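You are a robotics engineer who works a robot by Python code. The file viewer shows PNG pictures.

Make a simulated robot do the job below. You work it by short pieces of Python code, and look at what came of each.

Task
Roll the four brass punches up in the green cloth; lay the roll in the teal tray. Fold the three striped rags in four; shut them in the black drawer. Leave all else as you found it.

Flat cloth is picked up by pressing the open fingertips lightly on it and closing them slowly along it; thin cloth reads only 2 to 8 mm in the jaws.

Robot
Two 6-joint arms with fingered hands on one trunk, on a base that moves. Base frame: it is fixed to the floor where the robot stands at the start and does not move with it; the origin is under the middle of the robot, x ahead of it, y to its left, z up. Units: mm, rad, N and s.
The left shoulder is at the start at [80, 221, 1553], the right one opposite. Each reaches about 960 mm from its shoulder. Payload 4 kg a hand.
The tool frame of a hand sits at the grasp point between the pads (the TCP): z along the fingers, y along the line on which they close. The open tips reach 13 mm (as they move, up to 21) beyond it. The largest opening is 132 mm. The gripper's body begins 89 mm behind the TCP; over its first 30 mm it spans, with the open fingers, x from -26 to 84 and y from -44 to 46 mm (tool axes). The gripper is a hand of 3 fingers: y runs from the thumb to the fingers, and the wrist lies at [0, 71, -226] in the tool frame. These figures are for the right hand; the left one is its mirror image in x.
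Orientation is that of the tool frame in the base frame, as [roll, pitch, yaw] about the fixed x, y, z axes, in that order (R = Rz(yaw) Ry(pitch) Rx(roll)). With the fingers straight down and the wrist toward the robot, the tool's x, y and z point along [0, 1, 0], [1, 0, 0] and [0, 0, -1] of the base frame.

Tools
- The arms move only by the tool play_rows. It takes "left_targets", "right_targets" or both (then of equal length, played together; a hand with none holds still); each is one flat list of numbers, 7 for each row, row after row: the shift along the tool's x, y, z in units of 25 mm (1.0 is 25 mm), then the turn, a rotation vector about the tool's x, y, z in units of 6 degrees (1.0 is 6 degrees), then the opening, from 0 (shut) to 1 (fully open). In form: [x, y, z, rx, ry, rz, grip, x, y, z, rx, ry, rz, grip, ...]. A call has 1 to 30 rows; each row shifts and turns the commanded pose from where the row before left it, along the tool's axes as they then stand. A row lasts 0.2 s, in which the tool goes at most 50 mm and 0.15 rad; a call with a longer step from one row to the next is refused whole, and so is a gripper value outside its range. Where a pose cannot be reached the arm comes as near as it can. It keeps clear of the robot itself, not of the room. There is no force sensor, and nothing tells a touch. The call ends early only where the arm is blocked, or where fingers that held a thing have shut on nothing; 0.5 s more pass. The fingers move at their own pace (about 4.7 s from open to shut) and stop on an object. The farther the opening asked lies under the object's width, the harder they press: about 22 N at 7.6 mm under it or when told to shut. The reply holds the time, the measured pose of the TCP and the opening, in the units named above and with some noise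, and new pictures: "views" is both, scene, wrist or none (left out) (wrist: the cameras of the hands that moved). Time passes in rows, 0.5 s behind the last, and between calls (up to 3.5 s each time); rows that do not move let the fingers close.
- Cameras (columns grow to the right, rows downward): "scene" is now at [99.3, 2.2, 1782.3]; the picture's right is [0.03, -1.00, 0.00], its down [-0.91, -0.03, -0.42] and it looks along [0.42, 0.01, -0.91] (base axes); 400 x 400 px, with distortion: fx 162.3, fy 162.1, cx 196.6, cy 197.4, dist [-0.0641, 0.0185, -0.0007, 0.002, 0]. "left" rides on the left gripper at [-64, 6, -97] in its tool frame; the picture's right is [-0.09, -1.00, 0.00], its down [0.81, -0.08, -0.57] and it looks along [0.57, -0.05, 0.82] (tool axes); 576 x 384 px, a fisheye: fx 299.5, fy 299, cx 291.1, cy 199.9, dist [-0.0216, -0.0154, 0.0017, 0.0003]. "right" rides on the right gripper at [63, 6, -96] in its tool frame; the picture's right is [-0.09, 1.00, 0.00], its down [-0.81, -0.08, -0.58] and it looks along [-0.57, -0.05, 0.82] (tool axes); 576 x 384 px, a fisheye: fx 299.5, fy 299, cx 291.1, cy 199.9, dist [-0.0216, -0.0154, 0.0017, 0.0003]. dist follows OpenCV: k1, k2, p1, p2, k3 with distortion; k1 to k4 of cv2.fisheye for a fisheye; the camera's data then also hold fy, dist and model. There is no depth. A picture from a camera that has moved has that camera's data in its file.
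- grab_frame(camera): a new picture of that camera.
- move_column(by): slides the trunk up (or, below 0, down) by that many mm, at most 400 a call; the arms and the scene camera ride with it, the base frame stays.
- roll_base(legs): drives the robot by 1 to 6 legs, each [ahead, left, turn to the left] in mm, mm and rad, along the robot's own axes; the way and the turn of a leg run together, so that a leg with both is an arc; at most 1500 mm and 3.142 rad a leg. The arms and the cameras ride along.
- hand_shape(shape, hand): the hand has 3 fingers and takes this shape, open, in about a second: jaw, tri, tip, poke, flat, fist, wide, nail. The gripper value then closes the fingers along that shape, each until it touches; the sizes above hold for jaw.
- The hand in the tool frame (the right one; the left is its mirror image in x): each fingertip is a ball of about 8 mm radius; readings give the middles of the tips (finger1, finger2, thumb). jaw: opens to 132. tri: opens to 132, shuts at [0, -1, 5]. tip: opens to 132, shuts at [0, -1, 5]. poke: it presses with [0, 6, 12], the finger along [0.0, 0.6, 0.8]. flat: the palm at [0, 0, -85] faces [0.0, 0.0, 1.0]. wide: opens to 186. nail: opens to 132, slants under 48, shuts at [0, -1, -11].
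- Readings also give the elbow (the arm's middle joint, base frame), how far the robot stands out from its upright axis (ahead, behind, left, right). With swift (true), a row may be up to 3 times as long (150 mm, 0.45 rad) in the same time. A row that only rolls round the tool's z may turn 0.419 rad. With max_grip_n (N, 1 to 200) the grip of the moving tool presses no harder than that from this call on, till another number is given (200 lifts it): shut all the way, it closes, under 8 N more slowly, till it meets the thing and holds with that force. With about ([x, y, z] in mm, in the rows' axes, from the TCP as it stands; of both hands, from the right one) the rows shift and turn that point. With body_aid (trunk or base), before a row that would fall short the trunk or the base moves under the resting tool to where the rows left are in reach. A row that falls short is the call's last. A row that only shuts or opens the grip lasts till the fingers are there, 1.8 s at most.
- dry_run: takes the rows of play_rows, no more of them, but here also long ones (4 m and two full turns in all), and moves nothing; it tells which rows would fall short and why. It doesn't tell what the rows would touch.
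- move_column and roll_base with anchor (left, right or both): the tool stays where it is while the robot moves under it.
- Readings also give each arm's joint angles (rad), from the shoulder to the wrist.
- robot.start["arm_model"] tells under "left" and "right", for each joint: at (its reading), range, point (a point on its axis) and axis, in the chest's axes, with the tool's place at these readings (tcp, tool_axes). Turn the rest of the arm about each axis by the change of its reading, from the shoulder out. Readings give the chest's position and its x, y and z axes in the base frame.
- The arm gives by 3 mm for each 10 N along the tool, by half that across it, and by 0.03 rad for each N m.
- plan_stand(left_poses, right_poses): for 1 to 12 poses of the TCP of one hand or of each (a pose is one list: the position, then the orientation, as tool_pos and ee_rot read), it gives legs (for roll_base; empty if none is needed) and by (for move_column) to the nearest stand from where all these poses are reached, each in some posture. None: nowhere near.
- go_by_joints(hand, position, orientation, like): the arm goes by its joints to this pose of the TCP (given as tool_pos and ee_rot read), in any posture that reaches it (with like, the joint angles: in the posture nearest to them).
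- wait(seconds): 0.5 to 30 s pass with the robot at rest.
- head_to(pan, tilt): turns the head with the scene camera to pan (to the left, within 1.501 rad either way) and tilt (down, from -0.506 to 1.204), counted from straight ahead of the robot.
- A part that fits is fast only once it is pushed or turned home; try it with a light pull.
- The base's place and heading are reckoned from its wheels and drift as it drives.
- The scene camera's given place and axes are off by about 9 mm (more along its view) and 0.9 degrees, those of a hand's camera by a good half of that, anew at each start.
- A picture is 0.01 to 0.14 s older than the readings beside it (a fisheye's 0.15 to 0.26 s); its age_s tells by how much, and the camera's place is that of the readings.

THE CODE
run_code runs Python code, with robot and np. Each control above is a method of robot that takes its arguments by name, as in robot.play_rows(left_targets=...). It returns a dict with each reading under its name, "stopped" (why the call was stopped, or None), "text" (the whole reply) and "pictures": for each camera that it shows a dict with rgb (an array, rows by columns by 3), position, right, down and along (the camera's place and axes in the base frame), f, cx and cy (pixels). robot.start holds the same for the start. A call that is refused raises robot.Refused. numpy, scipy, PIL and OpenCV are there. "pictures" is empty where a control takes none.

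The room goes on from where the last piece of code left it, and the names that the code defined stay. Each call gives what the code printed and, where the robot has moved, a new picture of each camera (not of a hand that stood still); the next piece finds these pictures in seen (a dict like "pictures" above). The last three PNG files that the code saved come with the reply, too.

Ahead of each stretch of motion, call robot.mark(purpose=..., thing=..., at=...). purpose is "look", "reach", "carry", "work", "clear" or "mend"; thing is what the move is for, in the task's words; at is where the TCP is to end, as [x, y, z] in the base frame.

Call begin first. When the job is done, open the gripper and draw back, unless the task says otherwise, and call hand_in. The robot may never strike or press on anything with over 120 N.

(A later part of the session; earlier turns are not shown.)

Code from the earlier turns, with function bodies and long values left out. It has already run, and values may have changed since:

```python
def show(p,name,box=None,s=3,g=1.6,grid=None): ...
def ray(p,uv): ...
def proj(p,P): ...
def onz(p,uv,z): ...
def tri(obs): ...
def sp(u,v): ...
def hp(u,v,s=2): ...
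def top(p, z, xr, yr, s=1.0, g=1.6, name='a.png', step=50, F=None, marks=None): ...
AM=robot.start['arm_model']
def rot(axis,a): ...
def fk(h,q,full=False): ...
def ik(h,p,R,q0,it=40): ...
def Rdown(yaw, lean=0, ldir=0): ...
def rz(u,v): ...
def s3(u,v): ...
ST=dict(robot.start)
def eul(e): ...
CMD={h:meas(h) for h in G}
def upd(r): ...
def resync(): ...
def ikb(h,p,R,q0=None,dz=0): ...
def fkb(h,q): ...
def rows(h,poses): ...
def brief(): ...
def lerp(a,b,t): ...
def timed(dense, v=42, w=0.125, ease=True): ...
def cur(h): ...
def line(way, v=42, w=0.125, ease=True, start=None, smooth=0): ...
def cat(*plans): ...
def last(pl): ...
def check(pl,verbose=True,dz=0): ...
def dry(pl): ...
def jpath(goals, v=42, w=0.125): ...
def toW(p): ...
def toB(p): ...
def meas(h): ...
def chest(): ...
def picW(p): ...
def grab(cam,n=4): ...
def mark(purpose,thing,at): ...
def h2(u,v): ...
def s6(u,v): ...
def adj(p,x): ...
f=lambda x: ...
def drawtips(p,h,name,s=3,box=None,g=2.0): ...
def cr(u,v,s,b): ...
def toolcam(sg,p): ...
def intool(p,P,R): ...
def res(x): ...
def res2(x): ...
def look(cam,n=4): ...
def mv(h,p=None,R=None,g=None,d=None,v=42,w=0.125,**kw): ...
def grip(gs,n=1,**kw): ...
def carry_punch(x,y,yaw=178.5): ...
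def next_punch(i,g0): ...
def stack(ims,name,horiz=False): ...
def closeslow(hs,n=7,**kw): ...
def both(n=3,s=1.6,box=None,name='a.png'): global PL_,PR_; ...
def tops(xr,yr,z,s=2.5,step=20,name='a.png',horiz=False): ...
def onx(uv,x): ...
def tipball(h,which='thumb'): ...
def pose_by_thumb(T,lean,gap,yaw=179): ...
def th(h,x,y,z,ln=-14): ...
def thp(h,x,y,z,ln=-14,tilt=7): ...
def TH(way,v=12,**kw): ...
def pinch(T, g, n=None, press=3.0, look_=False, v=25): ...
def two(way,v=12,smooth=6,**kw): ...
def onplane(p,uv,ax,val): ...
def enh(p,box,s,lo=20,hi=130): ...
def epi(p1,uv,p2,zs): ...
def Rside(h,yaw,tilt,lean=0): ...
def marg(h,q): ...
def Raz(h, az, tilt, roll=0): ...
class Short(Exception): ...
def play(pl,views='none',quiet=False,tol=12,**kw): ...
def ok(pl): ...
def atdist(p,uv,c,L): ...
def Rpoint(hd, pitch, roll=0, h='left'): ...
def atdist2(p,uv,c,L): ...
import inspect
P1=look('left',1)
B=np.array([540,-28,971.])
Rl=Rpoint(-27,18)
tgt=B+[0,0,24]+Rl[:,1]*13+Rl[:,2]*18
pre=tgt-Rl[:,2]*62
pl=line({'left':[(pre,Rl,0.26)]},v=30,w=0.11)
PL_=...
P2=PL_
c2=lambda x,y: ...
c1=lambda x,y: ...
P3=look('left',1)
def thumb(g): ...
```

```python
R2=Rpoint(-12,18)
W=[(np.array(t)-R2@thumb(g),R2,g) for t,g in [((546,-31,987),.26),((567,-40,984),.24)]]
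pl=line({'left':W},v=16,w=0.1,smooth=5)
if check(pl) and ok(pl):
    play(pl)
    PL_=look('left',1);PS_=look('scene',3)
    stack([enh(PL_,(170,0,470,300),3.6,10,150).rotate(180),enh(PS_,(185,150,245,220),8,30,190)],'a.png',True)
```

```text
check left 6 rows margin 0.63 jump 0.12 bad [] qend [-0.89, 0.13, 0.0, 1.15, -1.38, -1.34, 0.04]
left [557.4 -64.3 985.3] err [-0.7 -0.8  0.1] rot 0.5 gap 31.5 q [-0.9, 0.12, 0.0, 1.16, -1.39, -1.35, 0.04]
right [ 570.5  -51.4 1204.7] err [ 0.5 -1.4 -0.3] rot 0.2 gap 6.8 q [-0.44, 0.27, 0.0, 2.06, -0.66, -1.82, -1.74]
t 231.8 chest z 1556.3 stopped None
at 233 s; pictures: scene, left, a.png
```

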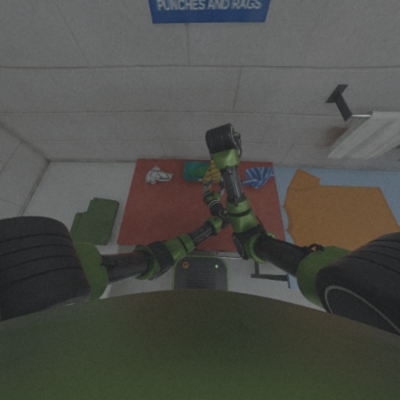

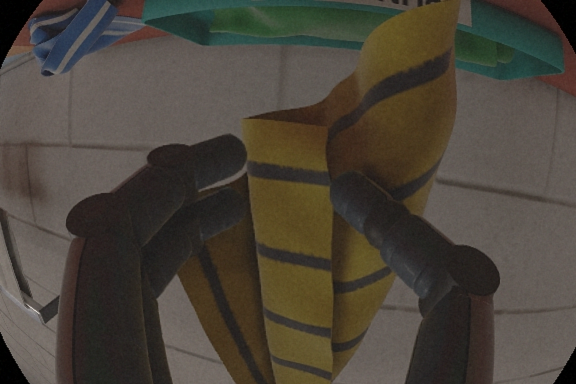

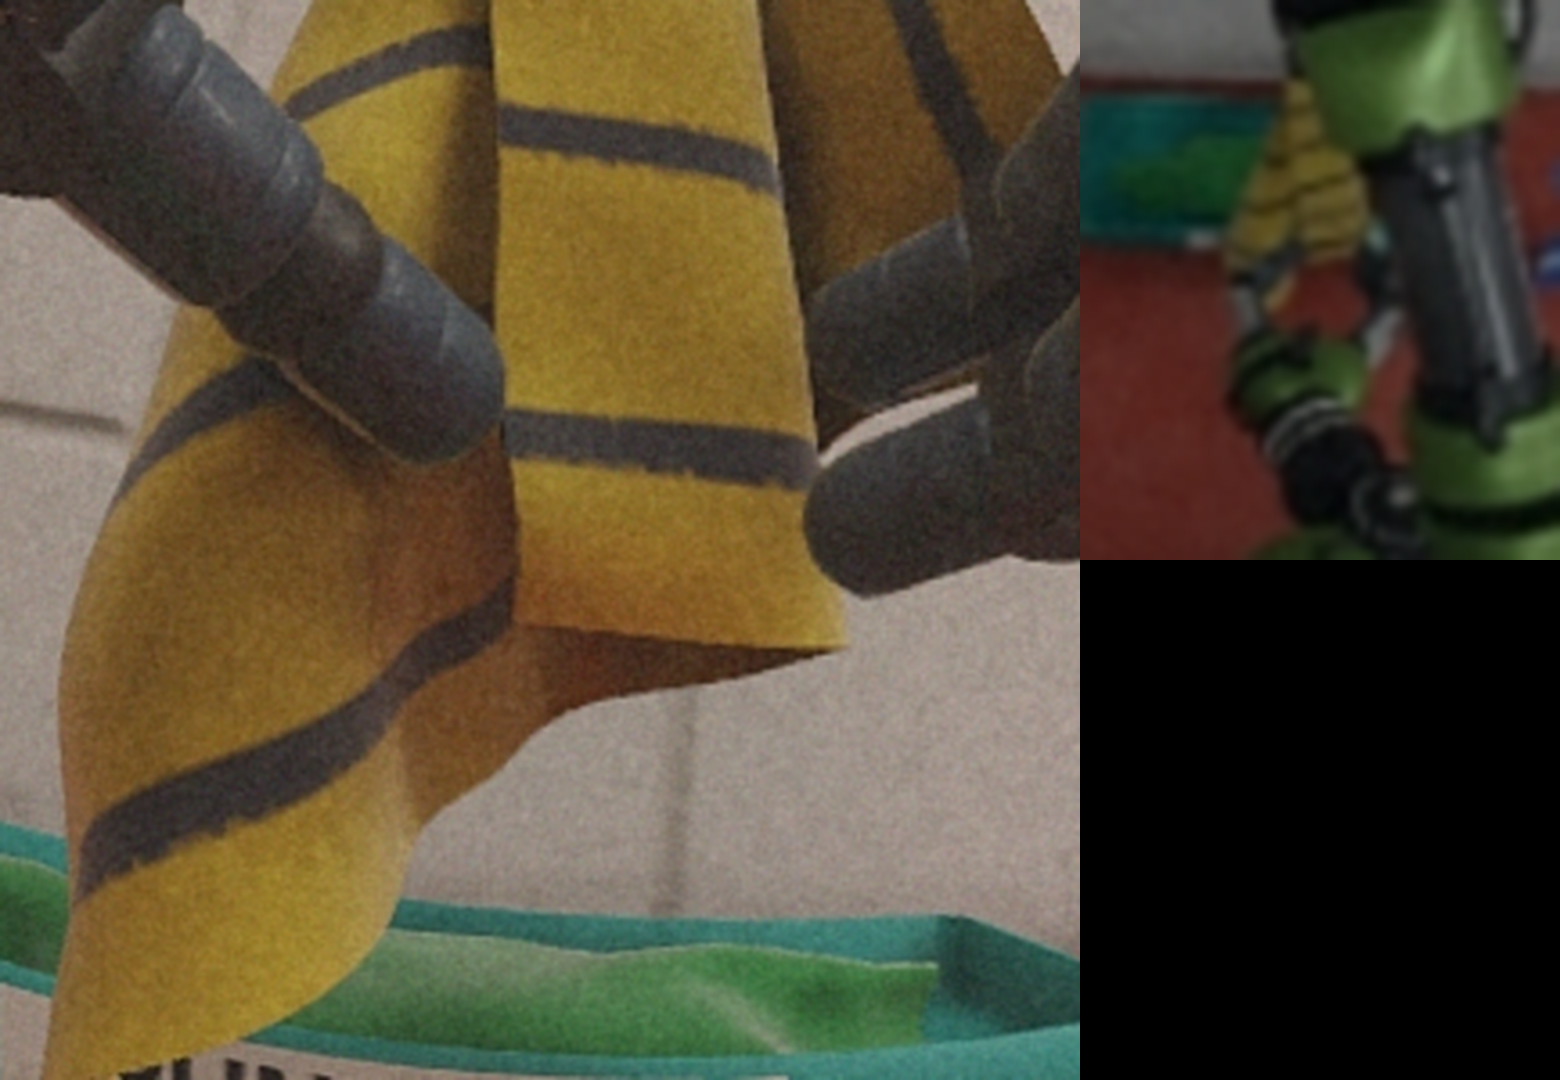

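```python
P4=PL_
c4=lambda x,y:(470-x/3.6,300-y/3.6)
p0,R0=meas('left')
for xy,z in [((500,122),1022.3),((508,432),985),((520,622),963),((777,175),1022),((810,462),985),((843,648),963)]:
    X=onz(P4,[c4(*xy)],z);X=np.array(X).reshape(-1);print(xy,X,R0.T@(X-p0))
# stripes higher up
for uv,z in [((331,265),1022.3),((332,332),1060.1),((332,375),1097.3)]:
    X=np.array(onz(P4,[uv],z)).reshape(-1);print(uv,X,R0.T@(X-p0))
d1=ray(P4,[c4(500,122)])[0];d2=ray(P4,[c4(508,432)])[0];d3=ray(P4,[c4(520,622)])[0]
for t in (115,120,125,130,135,140,145):
    X=P4['position']+d2*t;print(t,X,R0.T@(X-p0),np.linalg.norm(X-CMD['right'][0]))
print(np.linalg.norm(np.array([561.9,-50.5,984.9])-CMD['right'][0]),proj(P4,np.array([[561.9,-50.5,984.9],[555.5,-47.1,963],[558,-40.5,1022.3],p0+R0@[0,-24.5,4]])),c4(508,432),c4(520,622),c4(500,122),c4(440,390))
```

```text
(500, 122) [ 572.   -44.  1022.3] [ 38.1 -23.3  -1.9]
(508, 432) [583.1 -50.2 985. ] [  6.4 -19.2  21.2]
(520, 622) [620.9 -56.6 963. ] [ -2.8 -20.9  64.4]
(777, 175) [ 574.3  -81.2 1022. ] [41.2 12.7  7.8]
(810, 462) [580.5 -89.1 985. ] [ 8.4 19.3 26.5]
(843, 648) [ 625.3 -112.   963. ] [ 2.5 32.3 79.5]
(331, 265) [ 573.1  -44.1 1022.3] [ 38.4 -23.4  -0.9]
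(332, 332) [ 569.6  -37.9 1060.1] [ 72.9 -29.  -17. ]
(332, 375) [ 571.2  -32.  1097.3] [108.4 -35.3 -28.1]
115 [562.7 -49.5 980.5] [ -4.  -15.6   3.4] 224.6010214386545
120 [567.6 -49.7 981.6] [ -1.5 -16.5   7.7] 223.42255490618854
125 [572.5 -49.8 982.7] [  1.  -17.4  11.9] 222.3503030138047
130 [577.4 -50.  983.7] [  3.5 -18.2  16.2] 221.3858090751362
135 [582.3 -50.2 984.8] [  5.9 -19.1  20.4] 220.53048693859677
140 [587.1 -50.4 985.9] [  8.4 -20.   24.7] 219.7856111734717
145 [592.  -50.6 987. ] [ 10.9 -20.8  28.9] 219.15230796963655
220.24956299616127 [[324.9 191.2]
 [339.4 136.6]
 [337.2 283. ]
 [349.  189.7]] (328.8888888888889, 180.0) (325.55555555555554, 127.22222222222223) (331.1111111111111, 266.1111111111111) (347.77777777777777, 191.66666666666669)
at 233 s; pictures: none, as the robot has not moved
```

```python
for hd in (-20,-10,0):
  for pt in (-10,-20,-30):
    R3=Rpoint(hd,pt,-90);q=np.array(ST['left_joint angles'])
    for t in np.linspace(0.2,1,5):
        p,R,_=lerp(cur('left'),(np.array([555,-55,985.]),R3,.3),t);q,e=ikb('left',p,R,q)
    print(hd,pt,np.round(R3[:,1],2),np.round(q,2),round(e,1),round(marg('left',q),2))
for d in (-15,-25,-35):
    R=rot([0,0,1],np.radians(d))@CMD['right'][1]
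    for p in ([570,-50,1205],[560,-30,1215]):
        q,e=ikb('right',p,R);print(d,p,np.round(q,2),round(e,1),round(marg('right',q),2))
print(AM['left']['range'],AM['right']['range'])
```

```text
-20 -10 [-0.2  0.1  1. ] [-0.7 -0.1  0.   1.2 -1.1 -0.3  1.2] 0.0 1.11
-20 -20 [-0.3  0.1  0.9] [-0.7  0.   0.   1.  -2.1 -0.3  2.2] 0.0 0.77
-20 -30 [-0.5  0.2  0.9] [-0.7  0.2  0.   0.7 -2.6 -0.6  2.8] 0.0 0.25
-10 -10 [-0.2  0.   1. ] [-0.8  0.   0.   1.2 -1.2 -0.6  1.5] 0.0 1.09
-10 -20 [-0.3  0.1  0.9] [-0.8  0.1  0.   0.9 -1.8 -0.6  2. ] 0.0 0.9
-10 -30 [-0.5  0.1  0.9] [-0.8  0.2  0.   0.5 -2.3 -0.8  2.6] 0.2 0.45
0 -10 [-0.2 -0.   1. ] [-0.9  0.1  0.   1.1 -1.2 -0.8  1.6] 0.2 1.01
0 -20 [-0.3 -0.   0.9] [-0.9  0.2  0.   0.8 -1.6 -0.8  2. ] 0.0 0.78
0 -30 [-0.5 -0.   0.9] [-0.8  0.4  0.   0.2 -2.1 -1.   2.6] 16.3 0.2
-15 [570, -50, 1205] [-0.5  0.3  0.   2.  -0.8 -2.  -1.5] 0.1 0.05
-15 [560, -30, 1215] [-0.6  0.3  0.   2.  -0.8 -2.  -1.5] 0.1 0.0
-25 [570, -50, 1205] [-0.5  0.3  0.   1.9 -0.9 -2.  -1.4] 19.6 0.0
-25 [560, -30, 1215] [-0.6  0.4  0.   1.9 -0.9 -2.  -1.4] 36.5 0.0
-35 [570, -50, 1205] [-0.6  0.4  0.   1.9 -1.  -2.  -1.3] 60.2 0.0
-35 [560, -30, 1215] [-0.6  0.4  0.   1.9 -1.  -2.  -1.3] 77.3 0.0
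[[-1.8675, 1.8675], [-1.15192, 2.16421], [0.0, 0.0], [0.03491, 2.56563], [-2.86234, 2.86234], [-2.00713, 2.00713], [-3.00197, 3.00197]] [[-1.8675, 1.8675], [-1.15192, 2.16421], [0.0, 0.0], [0.03491, 2.56563], [-2.86234, 2.86234], [-2.00713, 2.00713], [-3.00197, 3.00197]]
at 233 s; pictures: none, as the robot has not moved
```

```python
R3=Rpoint(0,-20,-90);Rr=rot([0,0,1],np.radians(-9))@CMD['right'][1]
c=cur('left');cr_=cur('right')
mid=lerp(c,(np.array([520,-56,985.]),R3,.42),0.22);mid=(np.array([528,-58,987.]),mid[1],.3)
pl=line({'left':[mid,(np.array([522,-56,984.]),R3,.42)],'right':[lerp(cr_,(cr_[0],Rr,0),.22),(cr_[0],Rr,0)]},v=22,w=0.14,smooth=5)
if check(pl) and ok(pl):
    mark('mend','yellow striped rag, second corner',[522,-56,984])
    play(pl)
    PL_=look('left',1);PS_=look('scene',3)
    stack([enh(PL_,(100,0,480,384),2.8,10,150).rotate(90,expand=True),enh(PS_,(185,150,245,220),8,30,190)],'a.png',True)
```

```text
check left 14 rows margin 0.67 jump 0.19 bad [] qend [-0.94, 0.11, 0.0, 0.9, -1.58, -0.86, 2.02]
check right 14 rows margin 0.11 jump 0.01 bad [] qend [-0.48, 0.3, 0.0, 2.01, -0.76, -1.9, -1.62]
left [521.5 -56.3 984.3] err [-0.5 -0.3  0.3] rot 0.2 gap 54.9 q [-0.94, 0.1, 0.0, 0.91, -1.58, -0.86, 2.02]
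right [ 570.9  -50.9 1204.1] err [ 0.9 -0.9 -0.9] rot 0.4 gap 6.6 q [-0.47, 0.3, 0.0, 2.02, -0.75, -1.9, -1.62]
t 236.9 chest z 1556.3 stopped None
at 239 s; pictures: scene, right, left, a.png
```

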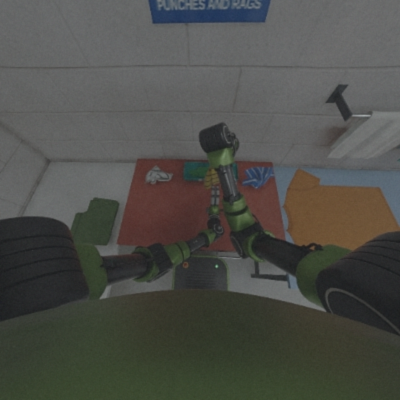

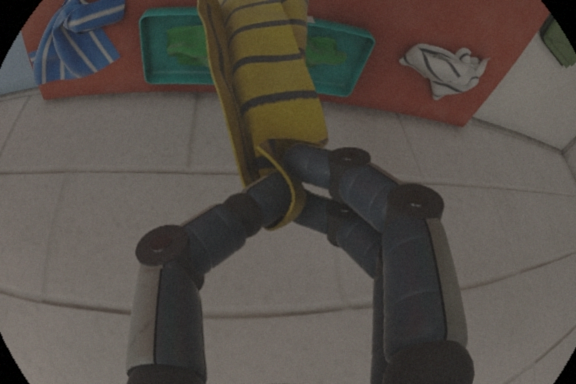

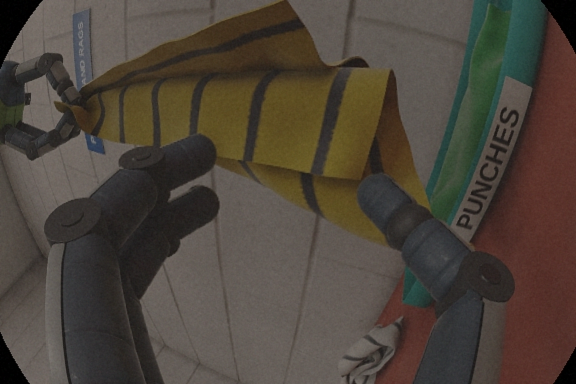

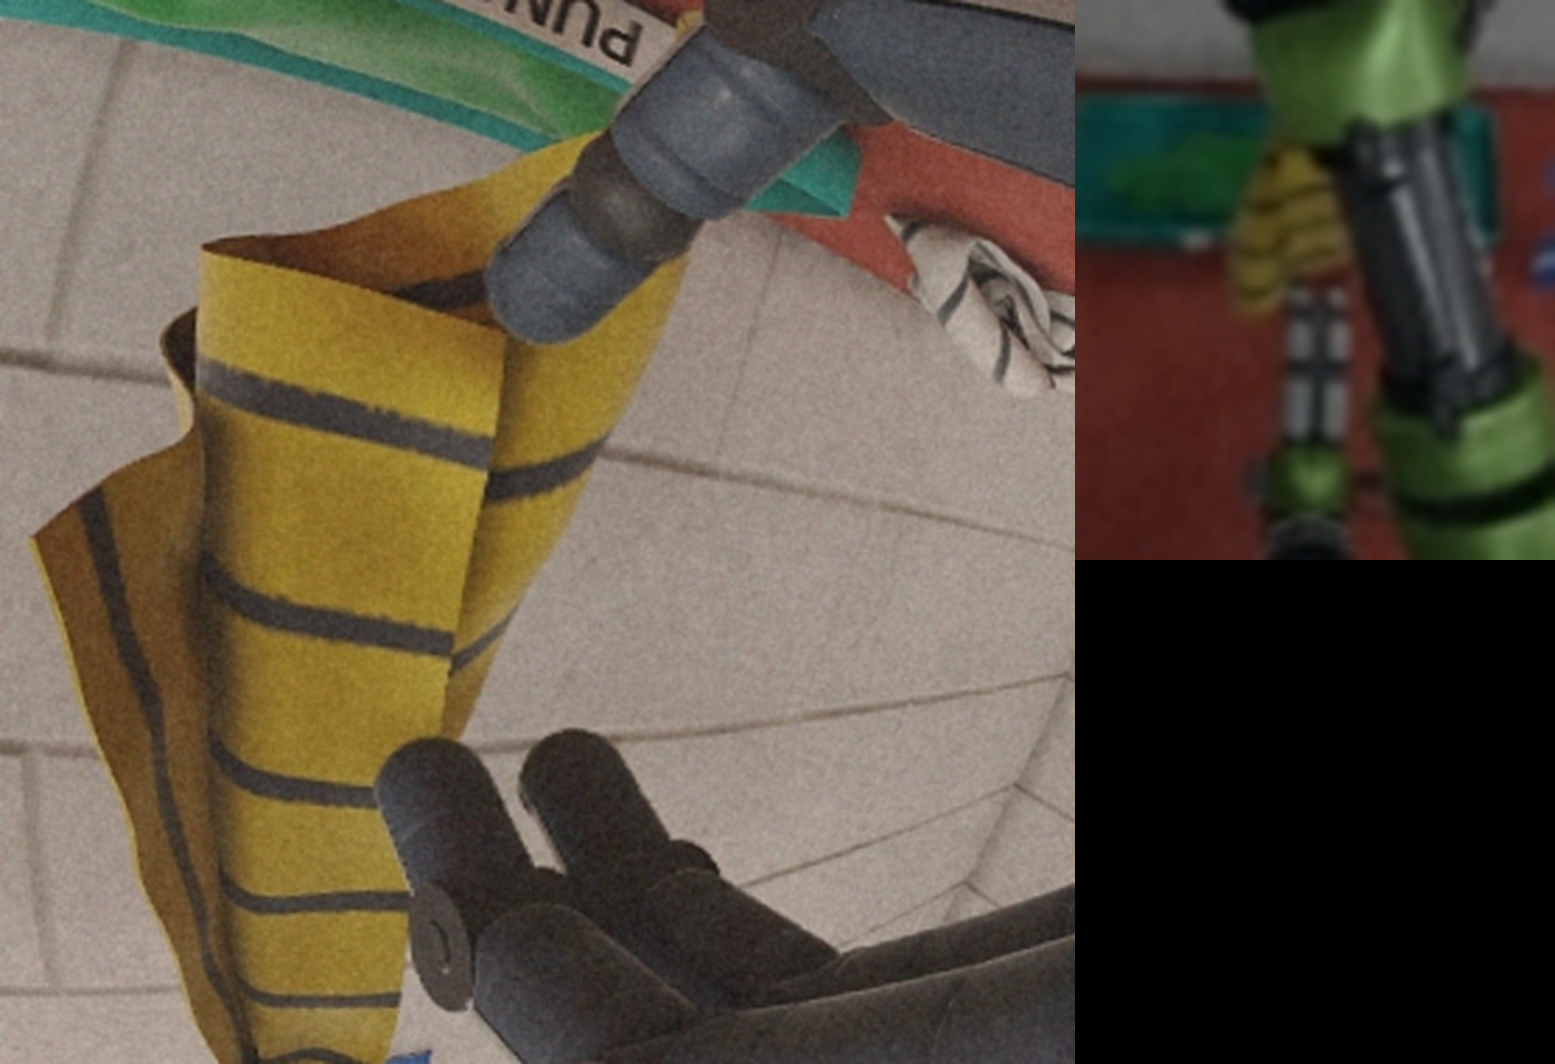

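```python
P5=PL_;c5=lambda X,Y:(100+(1064-Y)/2.8,X/2.8)
o=P5['position'];print(o)
for xy,z in [((490,452),985),((453,643),1022.3),((408,902),1097.3),((400,1000),1135),((340,413),985),((330,622),1022),((205,378),985),((210,575),1022)]:
    print(xy,np.array(onz(P5,[c5(*xy)],z)).reshape(-1))
Rz=rot([0,0,1],np.radians(-9));g0=CMD['right'][0]
for X in ([555.5,-47.1,963],[561.9,-50.5,984.9],[558,-40.5,1022.3],[578,-77,985],[563,-128,1002]):
    Y=g0+Rz@(np.array(X)-g0);print(Y,proj(P5,Y[None])[0])
print([c5(*a) for a in [(503,325),(490,452),(453,643),(205,378),(35,540)]])
for xy in [(503,325),(350,283),(203,248),(400,298),(340,232),(460,183)]:
    d=ray(P5,[c5(*xy)])[0];print(xy,[np.round(o+d*(x-o[0])/d[0]).tolist() for x in (555,565,575,585,595)])
```

```text
[ 431.4 -117.3  955.8]
(490, 452) [581.  -31.4 985. ]
(453, 643) [ 567.1  -37.  1022.3]
(408, 902) [ 570.   -30.9 1097.3]
(400, 1000) [ 567.7  -27.7 1135. ]
(340, 413) [599.  -59.3 985. ]
(330, 622) [ 574.3  -61.4 1022. ]
(205, 378) [618.5 -86.5 985. ]
(210, 575) [ 594.6  -82.7 1022. ]
[556.1 -44.9 963. ] [352.3 185.4]
[561.9 -49.2 984.9] [313.5 161.5]
[ 559.6  -38.7 1022.3] [244.3 164.7]
[573.7 -77.9 985. ] [326.6 101.3]
[ 550.9 -125.9 1002. ] [286.2  -0.6]
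[(363.92857142857144, 179.64285714285717), (318.57142857142856, 175.0), (250.35714285714286, 161.7857142857143), (345.0, 73.21428571428572), (287.14285714285717, 12.5)]
(503, 325) [[555.0, -50.0, 958.0], [565.0, -45.0, 958.0], [575.0, -39.0, 959.0], [585.0, -34.0, 959.0], [595.0, -28.0, 959.0]]
(350, 283) [[555.0, -78.0, 957.0], [565.0, -75.0, 957.0], [575.0, -72.0, 957.0], [585.0, -68.0, 958.0], [595.0, -65.0, 958.0]]
(203, 248) [[555.0, -101.0, 956.0], [565.0, -100.0, 956.0], [575.0, -99.0, 957.0], [585.0, -98.0, 957.0], [595.0, -96.0, 957.0]]
(400, 298) [[555.0, -69.0, 958.0], [565.0, -65.0, 958.0], [575.0, -61.0, 958.0], [585.0, -58.0, 958.0], [595.0, -54.0, 958.0]]
(340, 232) [[555.0, -82.0, 950.0], [565.0, -79.0, 949.0], [575.0, -76.0, 949.0], [585.0, -73.0, 949.0], [595.0, -70.0, 948.0]]
(460, 183) [[555.0, -64.0, 938.0], [565.0, -60.0, 936.0], [575.0, -56.0, 935.0], [585.0, -52.0, 933.0], [595.0, -47.0, 932.0]]
at 239 s; pictures: none, as the robot has not moved
```

```python
W=[(np.array(t)-R3@thumb(g),R3,g) for t,g in [((562,-62,942),.42),((583,-62,944),.42),((587,-62,962),.42),((588,-62,979),.42)]]
pl=line({'left':W},v=13,w=0.1,smooth=6)
if check(pl) and ok(pl):
    mark('reach','yellow striped rag, second corner',W[-1][0])
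    play(pl)
    PL_=look('left',1);PS_=look('scene',3)
    stack([enh(PL_,(100,0,480,384),2.8,10,150).rotate(-90,expand=True),enh(PS_,(185,150,245,220),8,30,190)],'a.png',True)
```

```text
check left 8 rows margin 0.66 jump 0.08 bad [] qend [-0.84, 0.16, 0.0, 0.94, -1.55, -0.78, 1.9]
left [ 571.2  -62.6 1012.1] err [-0.4 -0.6 -0. ] rot 0.3 gap 55.0 q [-0.85, 0.15, 0.0, 0.94, -1.55, -0.78, 1.9]
right [ 570.2  -51.  1204.2] err [ 0.2 -1.  -0.8] rot 0.4 gap 6.6 q [-0.48, 0.29, 0.0, 2.02, -0.76, -1.9, -1.62]
t 240.7 chest z 1556.3 stopped None
at 241 s; pictures: scene, left, a.png
```

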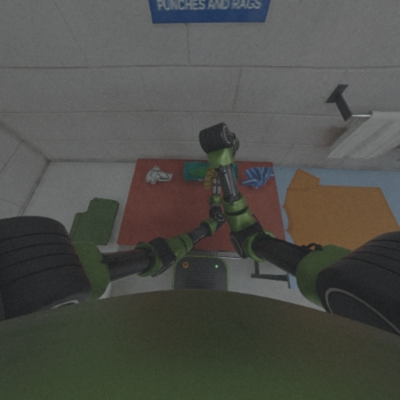

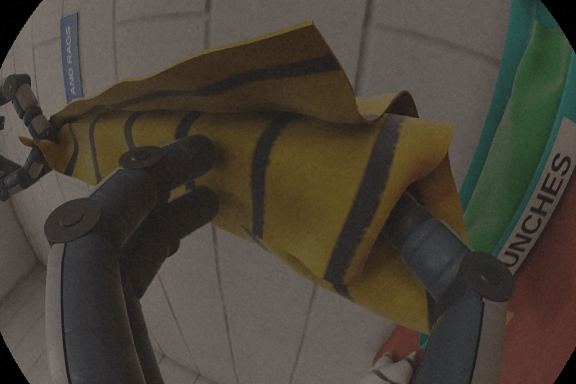

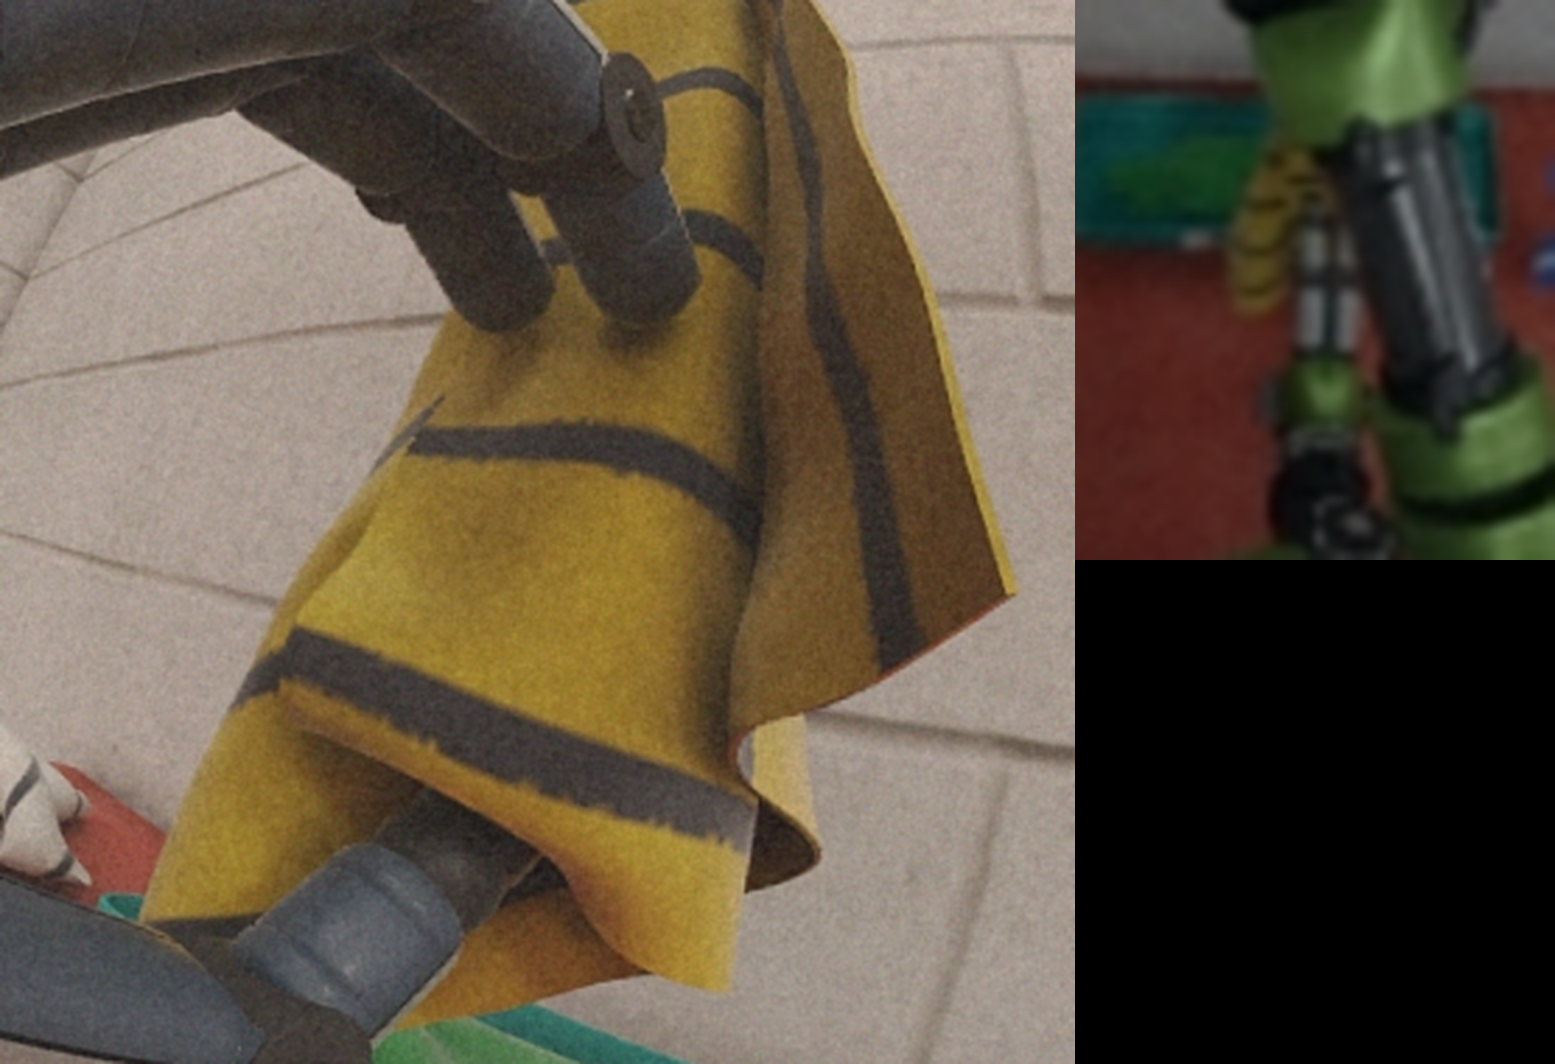

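```python
P6=PL_
mv('left',d=[2,0,-10],v=8)
PL_=look('left',1)
stack([enh(P6,(280,60,500,340),3.2,10,130).rotate(-90,expand=True),enh(PL_,(280,60,500,340),3.2,10,130).rotate(-90,expand=True)],'a.png',True)
```

```text
left [ 573.1  -62.7 1002.7] err [-0.6 -0.7  0.6] rot 0.3 gap 55.0 q [-0.84, 0.18, 0.0, 0.87, -1.6, -0.78, 1.97]
right [ 570.2  -51.  1204.2] err [ 0.2 -1.  -0.8] rot 0.4 gap 6.6 q [-0.48, 0.29, 0.0, 2.02, -0.76, -1.9, -1.62]
t 241.6 chest z 1556.3 stopped None
at 242 s; pictures: scene, left, a.png
```

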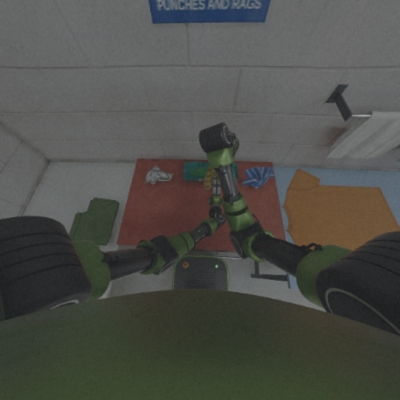

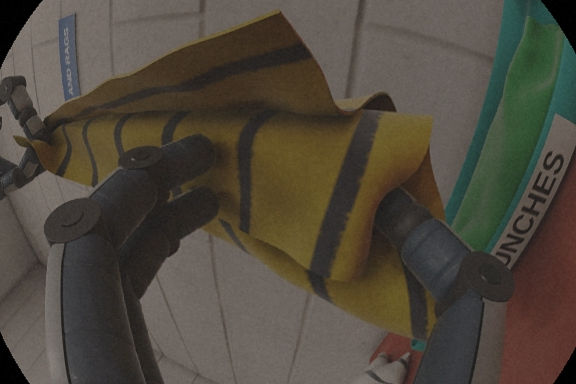

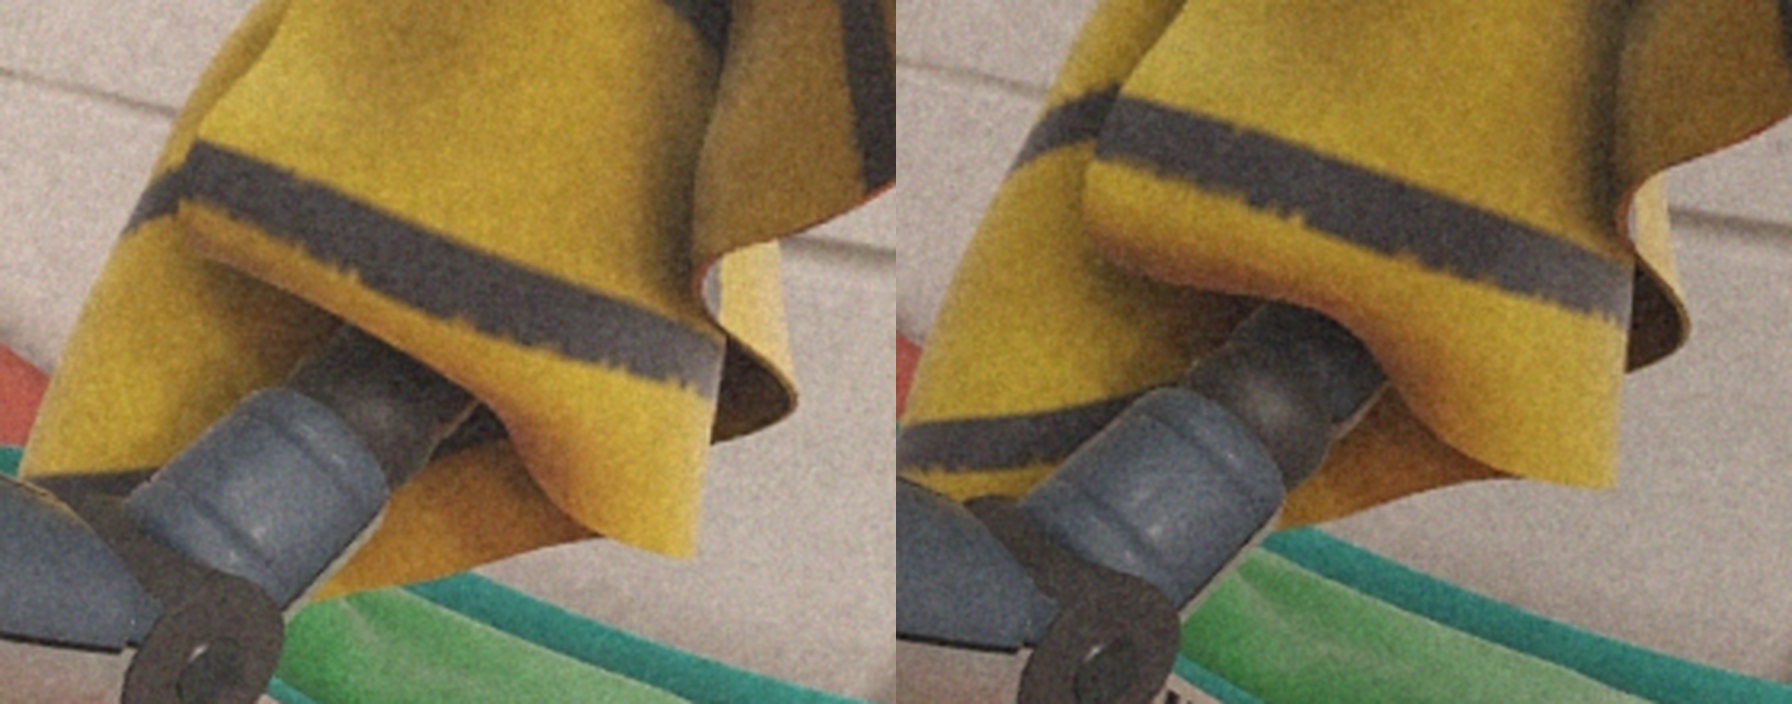

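```python
P7=PL_
c6=lambda X,Y:(280+Y/3.2,340-X/3.2)
print('nose',tri([(P5,c5(203,248)),(P6,c6(693,555))]),tri([(P5,c5(203,248)),(P7,c6(1615-896,488))]))
print('nose stripe',tri([(P5,c5(200,378)),(P7,c6(1628-896,298))]))
print('D',tri([(P5,c5(35,540)),(P7,(281,13))]))
print('edge stripe1',tri([(P5,c5(490,452)),(P7,c6(1108-896,128))]),tri([(P6,c6(190,172)),(P7,c6(1108-896,128))]))
print('edge stripe2',tri([(P5,c5(453,643)),(P7,(244,233))]))
for uv in [(244,233),(243,160),(250,125)]: print(uv,np.array(onz(P7,[uv],1021)).reshape(-1))
o=P7['position'];print(o)
for XY in [(1108-896,128),(1350-896,215),(1628-896,298),(1615-896,488),(1300-896,300)]:
    d=ray(P7,[c6(*XY)])[0];print(XY,[np.round(o+d*(x-o[0])/d[0]).tolist() for x in (555,565,575,585,595,605)])
```

```text
nose (array([592.9, -96.7, 956.6]), [0.0, 0.0]) (array([594.6, -97. , 956.3]), [0.6, 0.6])
nose stripe (array([587.7, -93.7, 979.2]), [1.5, 1.5])
D (array([ 577.5, -123.2, 1011.5]), [2.4, 2.4])
edge stripe1 (array([550.9, -48.4, 980.2]), [1.0, 1.0]) (array([600.6,   9.6, 986.9]), [1.6, 1.6])
edge stripe2 (array([ 570.6,  -35.2, 1021.9]), [1.9, 1.9])
(244, 233) [ 573.1  -33.4 1021. ]
(243, 160) [ 572.6  -70.6 1021. ]
(250, 125) [ 577.8  -83.1 1021. ]
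[ 483.  -123.6  973.9]
(212, 128) [[555.0, -43.0, 982.0], [565.0, -32.0, 983.0], [575.0, -21.0, 984.0], [585.0, -10.0, 985.0], [595.0, 1.0, 986.0], [605.0, 12.0, 987.0]]
(454, 215) [[555.0, -77.0, 979.0], [565.0, -71.0, 979.0], [575.0, -64.0, 980.0], [585.0, -58.0, 981.0], [595.0, -52.0, 981.0], [605.0, -45.0, 982.0]]
(732, 298) [[555.0, -104.0, 977.0], [565.0, -101.0, 977.0], [575.0, -98.0, 978.0], [585.0, -96.0, 978.0], [595.0, -93.0, 978.0], [605.0, -90.0, 979.0]]
(719, 488) [[555.0, -107.0, 962.0], [565.0, -104.0, 961.0], [575.0, -102.0, 959.0], [585.0, -100.0, 958.0], [595.0, -97.0, 956.0], [605.0, -95.0, 954.0]]
(404, 300) [[555.0, -75.0, 970.0], [565.0, -68.0, 970.0], [575.0, -61.0, 969.0], [585.0, -54.0, 969.0], [595.0, -47.0, 968.0], [605.0, -40.0, 967.0]]
at 242 s; pictures: none, as the robot has not moved
```

```python
R4=Rpoint(-4,-25,-90)
W=[(np.array(t)-R@thumb(g),R,g) for t,R,g in [((586,-61,941),R4,.58),((599,-60,942),R4,.62),((600,-60,963),R4,.62)]]
pl=line({'left':W},v=9,w=0.1,smooth=4)
if check(pl) and ok(pl):
    mark('mend','yellow striped rag, second corner',W[-1][0])
    play(pl)
    PL_=look('left',1)
    stack([enh(PL_,(130,20,510,360),3,10,130).rotate(-90,expand=True)],'a.png',True)
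```

```text
check left 7 rows margin 0.57 jump 0.16 bad [] qend [-0.79, 0.19, 0.0, 0.8, -1.85, -0.73, 2.16]
left [ 574.2  -58.7 1006.3] err [-1.2 -0.4 -0.3] rot 0.3 gap 80.1 q [-0.8, 0.18, 0.0, 0.82, -1.83, -0.73, 2.14]
right [ 570.1  -51.  1204.2] err [ 0.1 -1.  -0.8] rot 0.4 gap 6.6 q [-0.48, 0.29, 0.0, 2.02, -0.76, -1.9, -1.62]
t 243.6 chest z 1556.3 stopped None
at 244 s; pictures: scene, left, a.png
```

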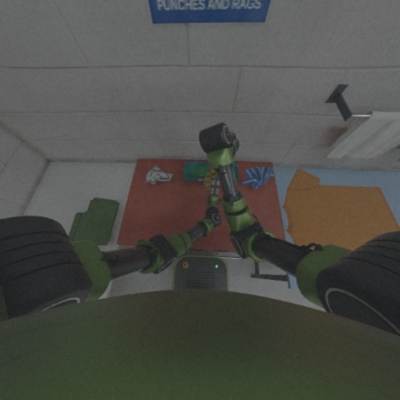

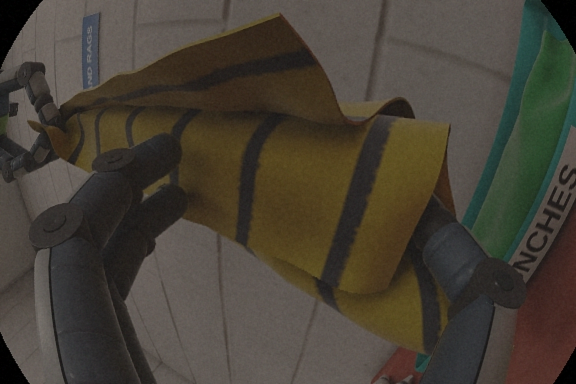

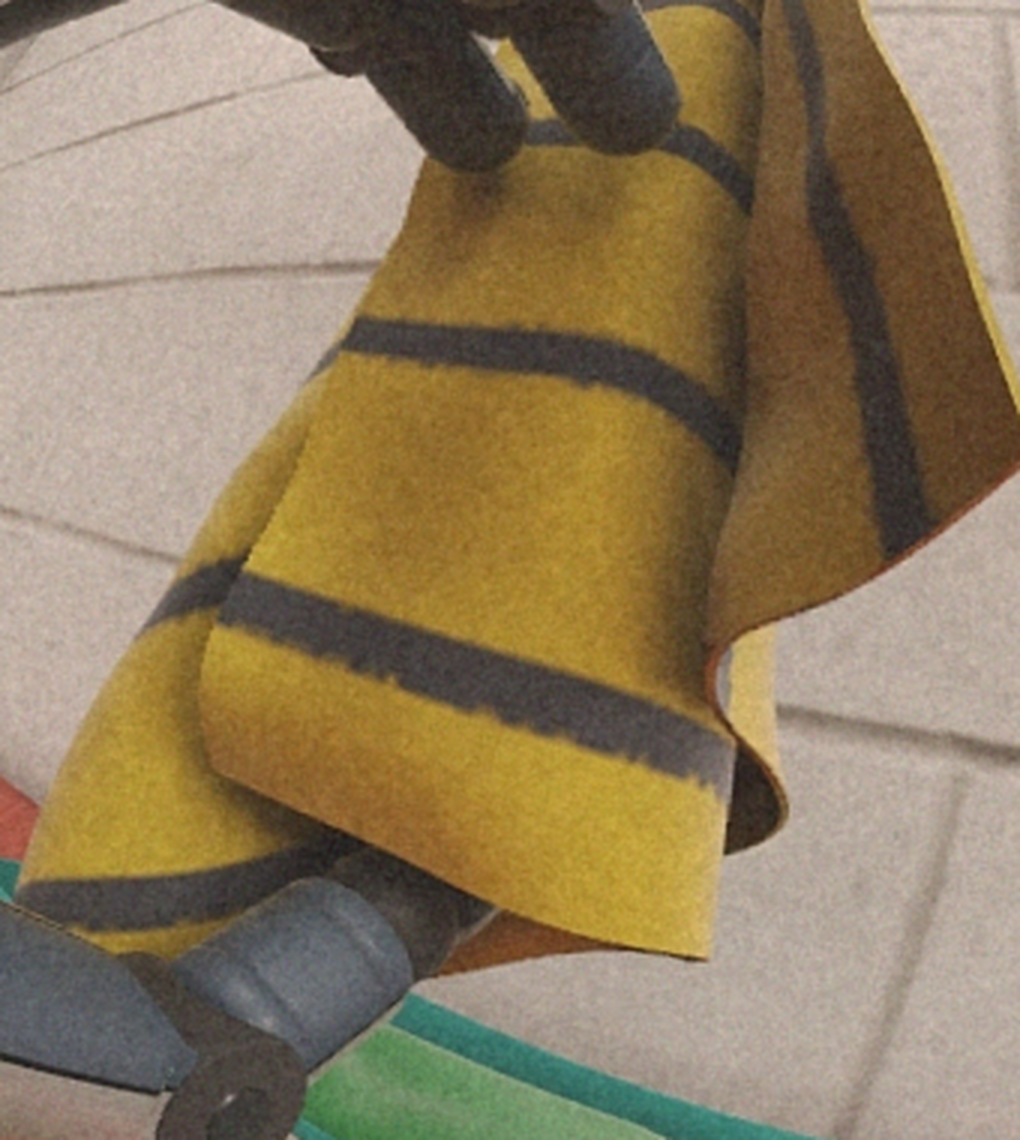

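```python
n=15;gs=np.linspace(.62,0,n+1)[1:]
tx=np.interp(gs,[0,.2,.45,.62],[586,586,589,600]);tz=np.interp(gs,[0,.2,.45,.62],[976,973,965,963])
pl={'left':[(np.array([x,-60,z])-R4@thumb(g),R4,g) for x,z,g in zip(tx,tz,gs)]}
pl['left'].append(pl['left'][-1])
if check(pl) and ok(pl):
    mark('reach','yellow striped rag, second corner',pl['left'][-1][0])
    play(pl)
    PL_=look('left',1)
    stack([enh(PL_,(130,20,510,360),3,10,130).rotate(-90,expand=True)],'a.png',True)
```

```text
check left 16 rows margin 0.49 jump 0.03 bad [] qend [-0.79, 0.31, 0.0, 0.52, -2.01, -0.78, 2.38]
left [578.5 -60.1 983.2] err [-0.1 -0.6  0.7] rot 0.1 gap 4.0 q [-0.8, 0.3, 0.0, 0.55, -1.99, -0.78, 2.36]
right [ 570.2  -51.  1203.3] err [ 0.2 -1.  -1.7] rot 0.5 gap 5.4 q [-0.48, 0.29, 0.0, 2.02, -0.75, -1.9, -1.62]
t 247.4 chest z 1556.3 stopped None
at 248 s; pictures: scene, left, a.png
```

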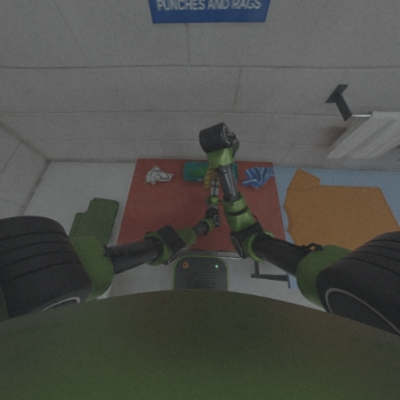

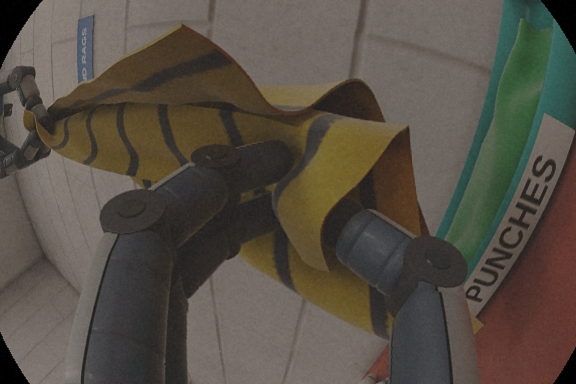

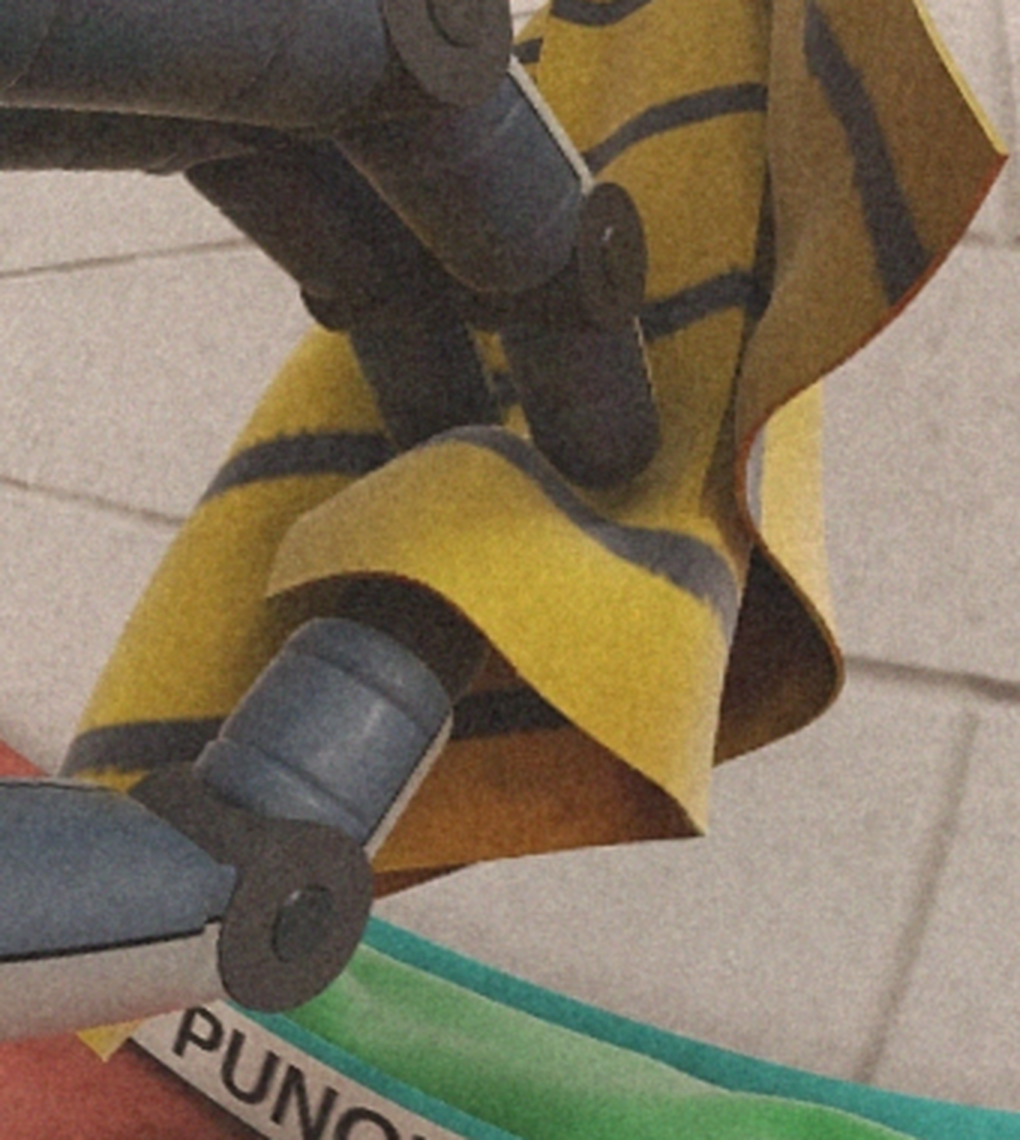

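```python
PR_=look('right',6);PL_=look('left',6)
stack([enh(PR_,(200,60,370,260),5,10,130),enh(PL_,(0,60,130,190),7,10,130).rotate(-90,expand=True)],'a.png',True)
stack([enh(P2,(215,320,335,384),7,10,130).rotate(180),enh(P1,(235,300,345,384),7,10,130).rotate(180)],'b.png',True)
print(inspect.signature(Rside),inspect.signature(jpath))
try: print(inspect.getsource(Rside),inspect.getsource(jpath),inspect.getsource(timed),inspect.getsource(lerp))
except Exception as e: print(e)
```

```text
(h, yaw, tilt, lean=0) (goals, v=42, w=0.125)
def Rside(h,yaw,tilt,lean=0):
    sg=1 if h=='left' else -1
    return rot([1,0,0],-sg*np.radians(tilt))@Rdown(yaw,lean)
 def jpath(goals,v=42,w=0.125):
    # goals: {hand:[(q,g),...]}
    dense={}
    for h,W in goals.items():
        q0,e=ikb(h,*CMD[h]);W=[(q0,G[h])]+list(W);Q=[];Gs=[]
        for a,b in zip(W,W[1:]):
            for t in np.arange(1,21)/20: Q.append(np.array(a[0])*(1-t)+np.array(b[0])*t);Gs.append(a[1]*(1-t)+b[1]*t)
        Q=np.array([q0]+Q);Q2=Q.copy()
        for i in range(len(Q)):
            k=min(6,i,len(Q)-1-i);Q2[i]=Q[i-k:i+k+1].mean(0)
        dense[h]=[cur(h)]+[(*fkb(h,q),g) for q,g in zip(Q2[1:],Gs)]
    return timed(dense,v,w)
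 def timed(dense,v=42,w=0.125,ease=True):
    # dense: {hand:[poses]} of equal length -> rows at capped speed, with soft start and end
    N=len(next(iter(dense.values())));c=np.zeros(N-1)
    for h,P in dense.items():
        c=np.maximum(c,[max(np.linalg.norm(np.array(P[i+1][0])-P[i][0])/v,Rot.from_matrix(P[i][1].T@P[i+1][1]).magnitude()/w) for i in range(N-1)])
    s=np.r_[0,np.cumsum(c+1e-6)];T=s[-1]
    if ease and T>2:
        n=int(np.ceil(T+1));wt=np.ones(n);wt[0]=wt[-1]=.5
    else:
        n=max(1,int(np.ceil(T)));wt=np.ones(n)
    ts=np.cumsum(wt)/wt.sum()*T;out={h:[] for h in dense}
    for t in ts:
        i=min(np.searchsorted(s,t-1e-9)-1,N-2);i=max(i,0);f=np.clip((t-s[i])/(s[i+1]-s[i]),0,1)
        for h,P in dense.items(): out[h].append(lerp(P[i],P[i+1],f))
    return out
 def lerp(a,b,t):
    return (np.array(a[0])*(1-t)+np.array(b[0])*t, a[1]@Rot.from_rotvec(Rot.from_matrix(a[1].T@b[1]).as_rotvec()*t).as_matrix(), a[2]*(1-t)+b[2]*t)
at 248 s; pictures: a.png, b.png
```

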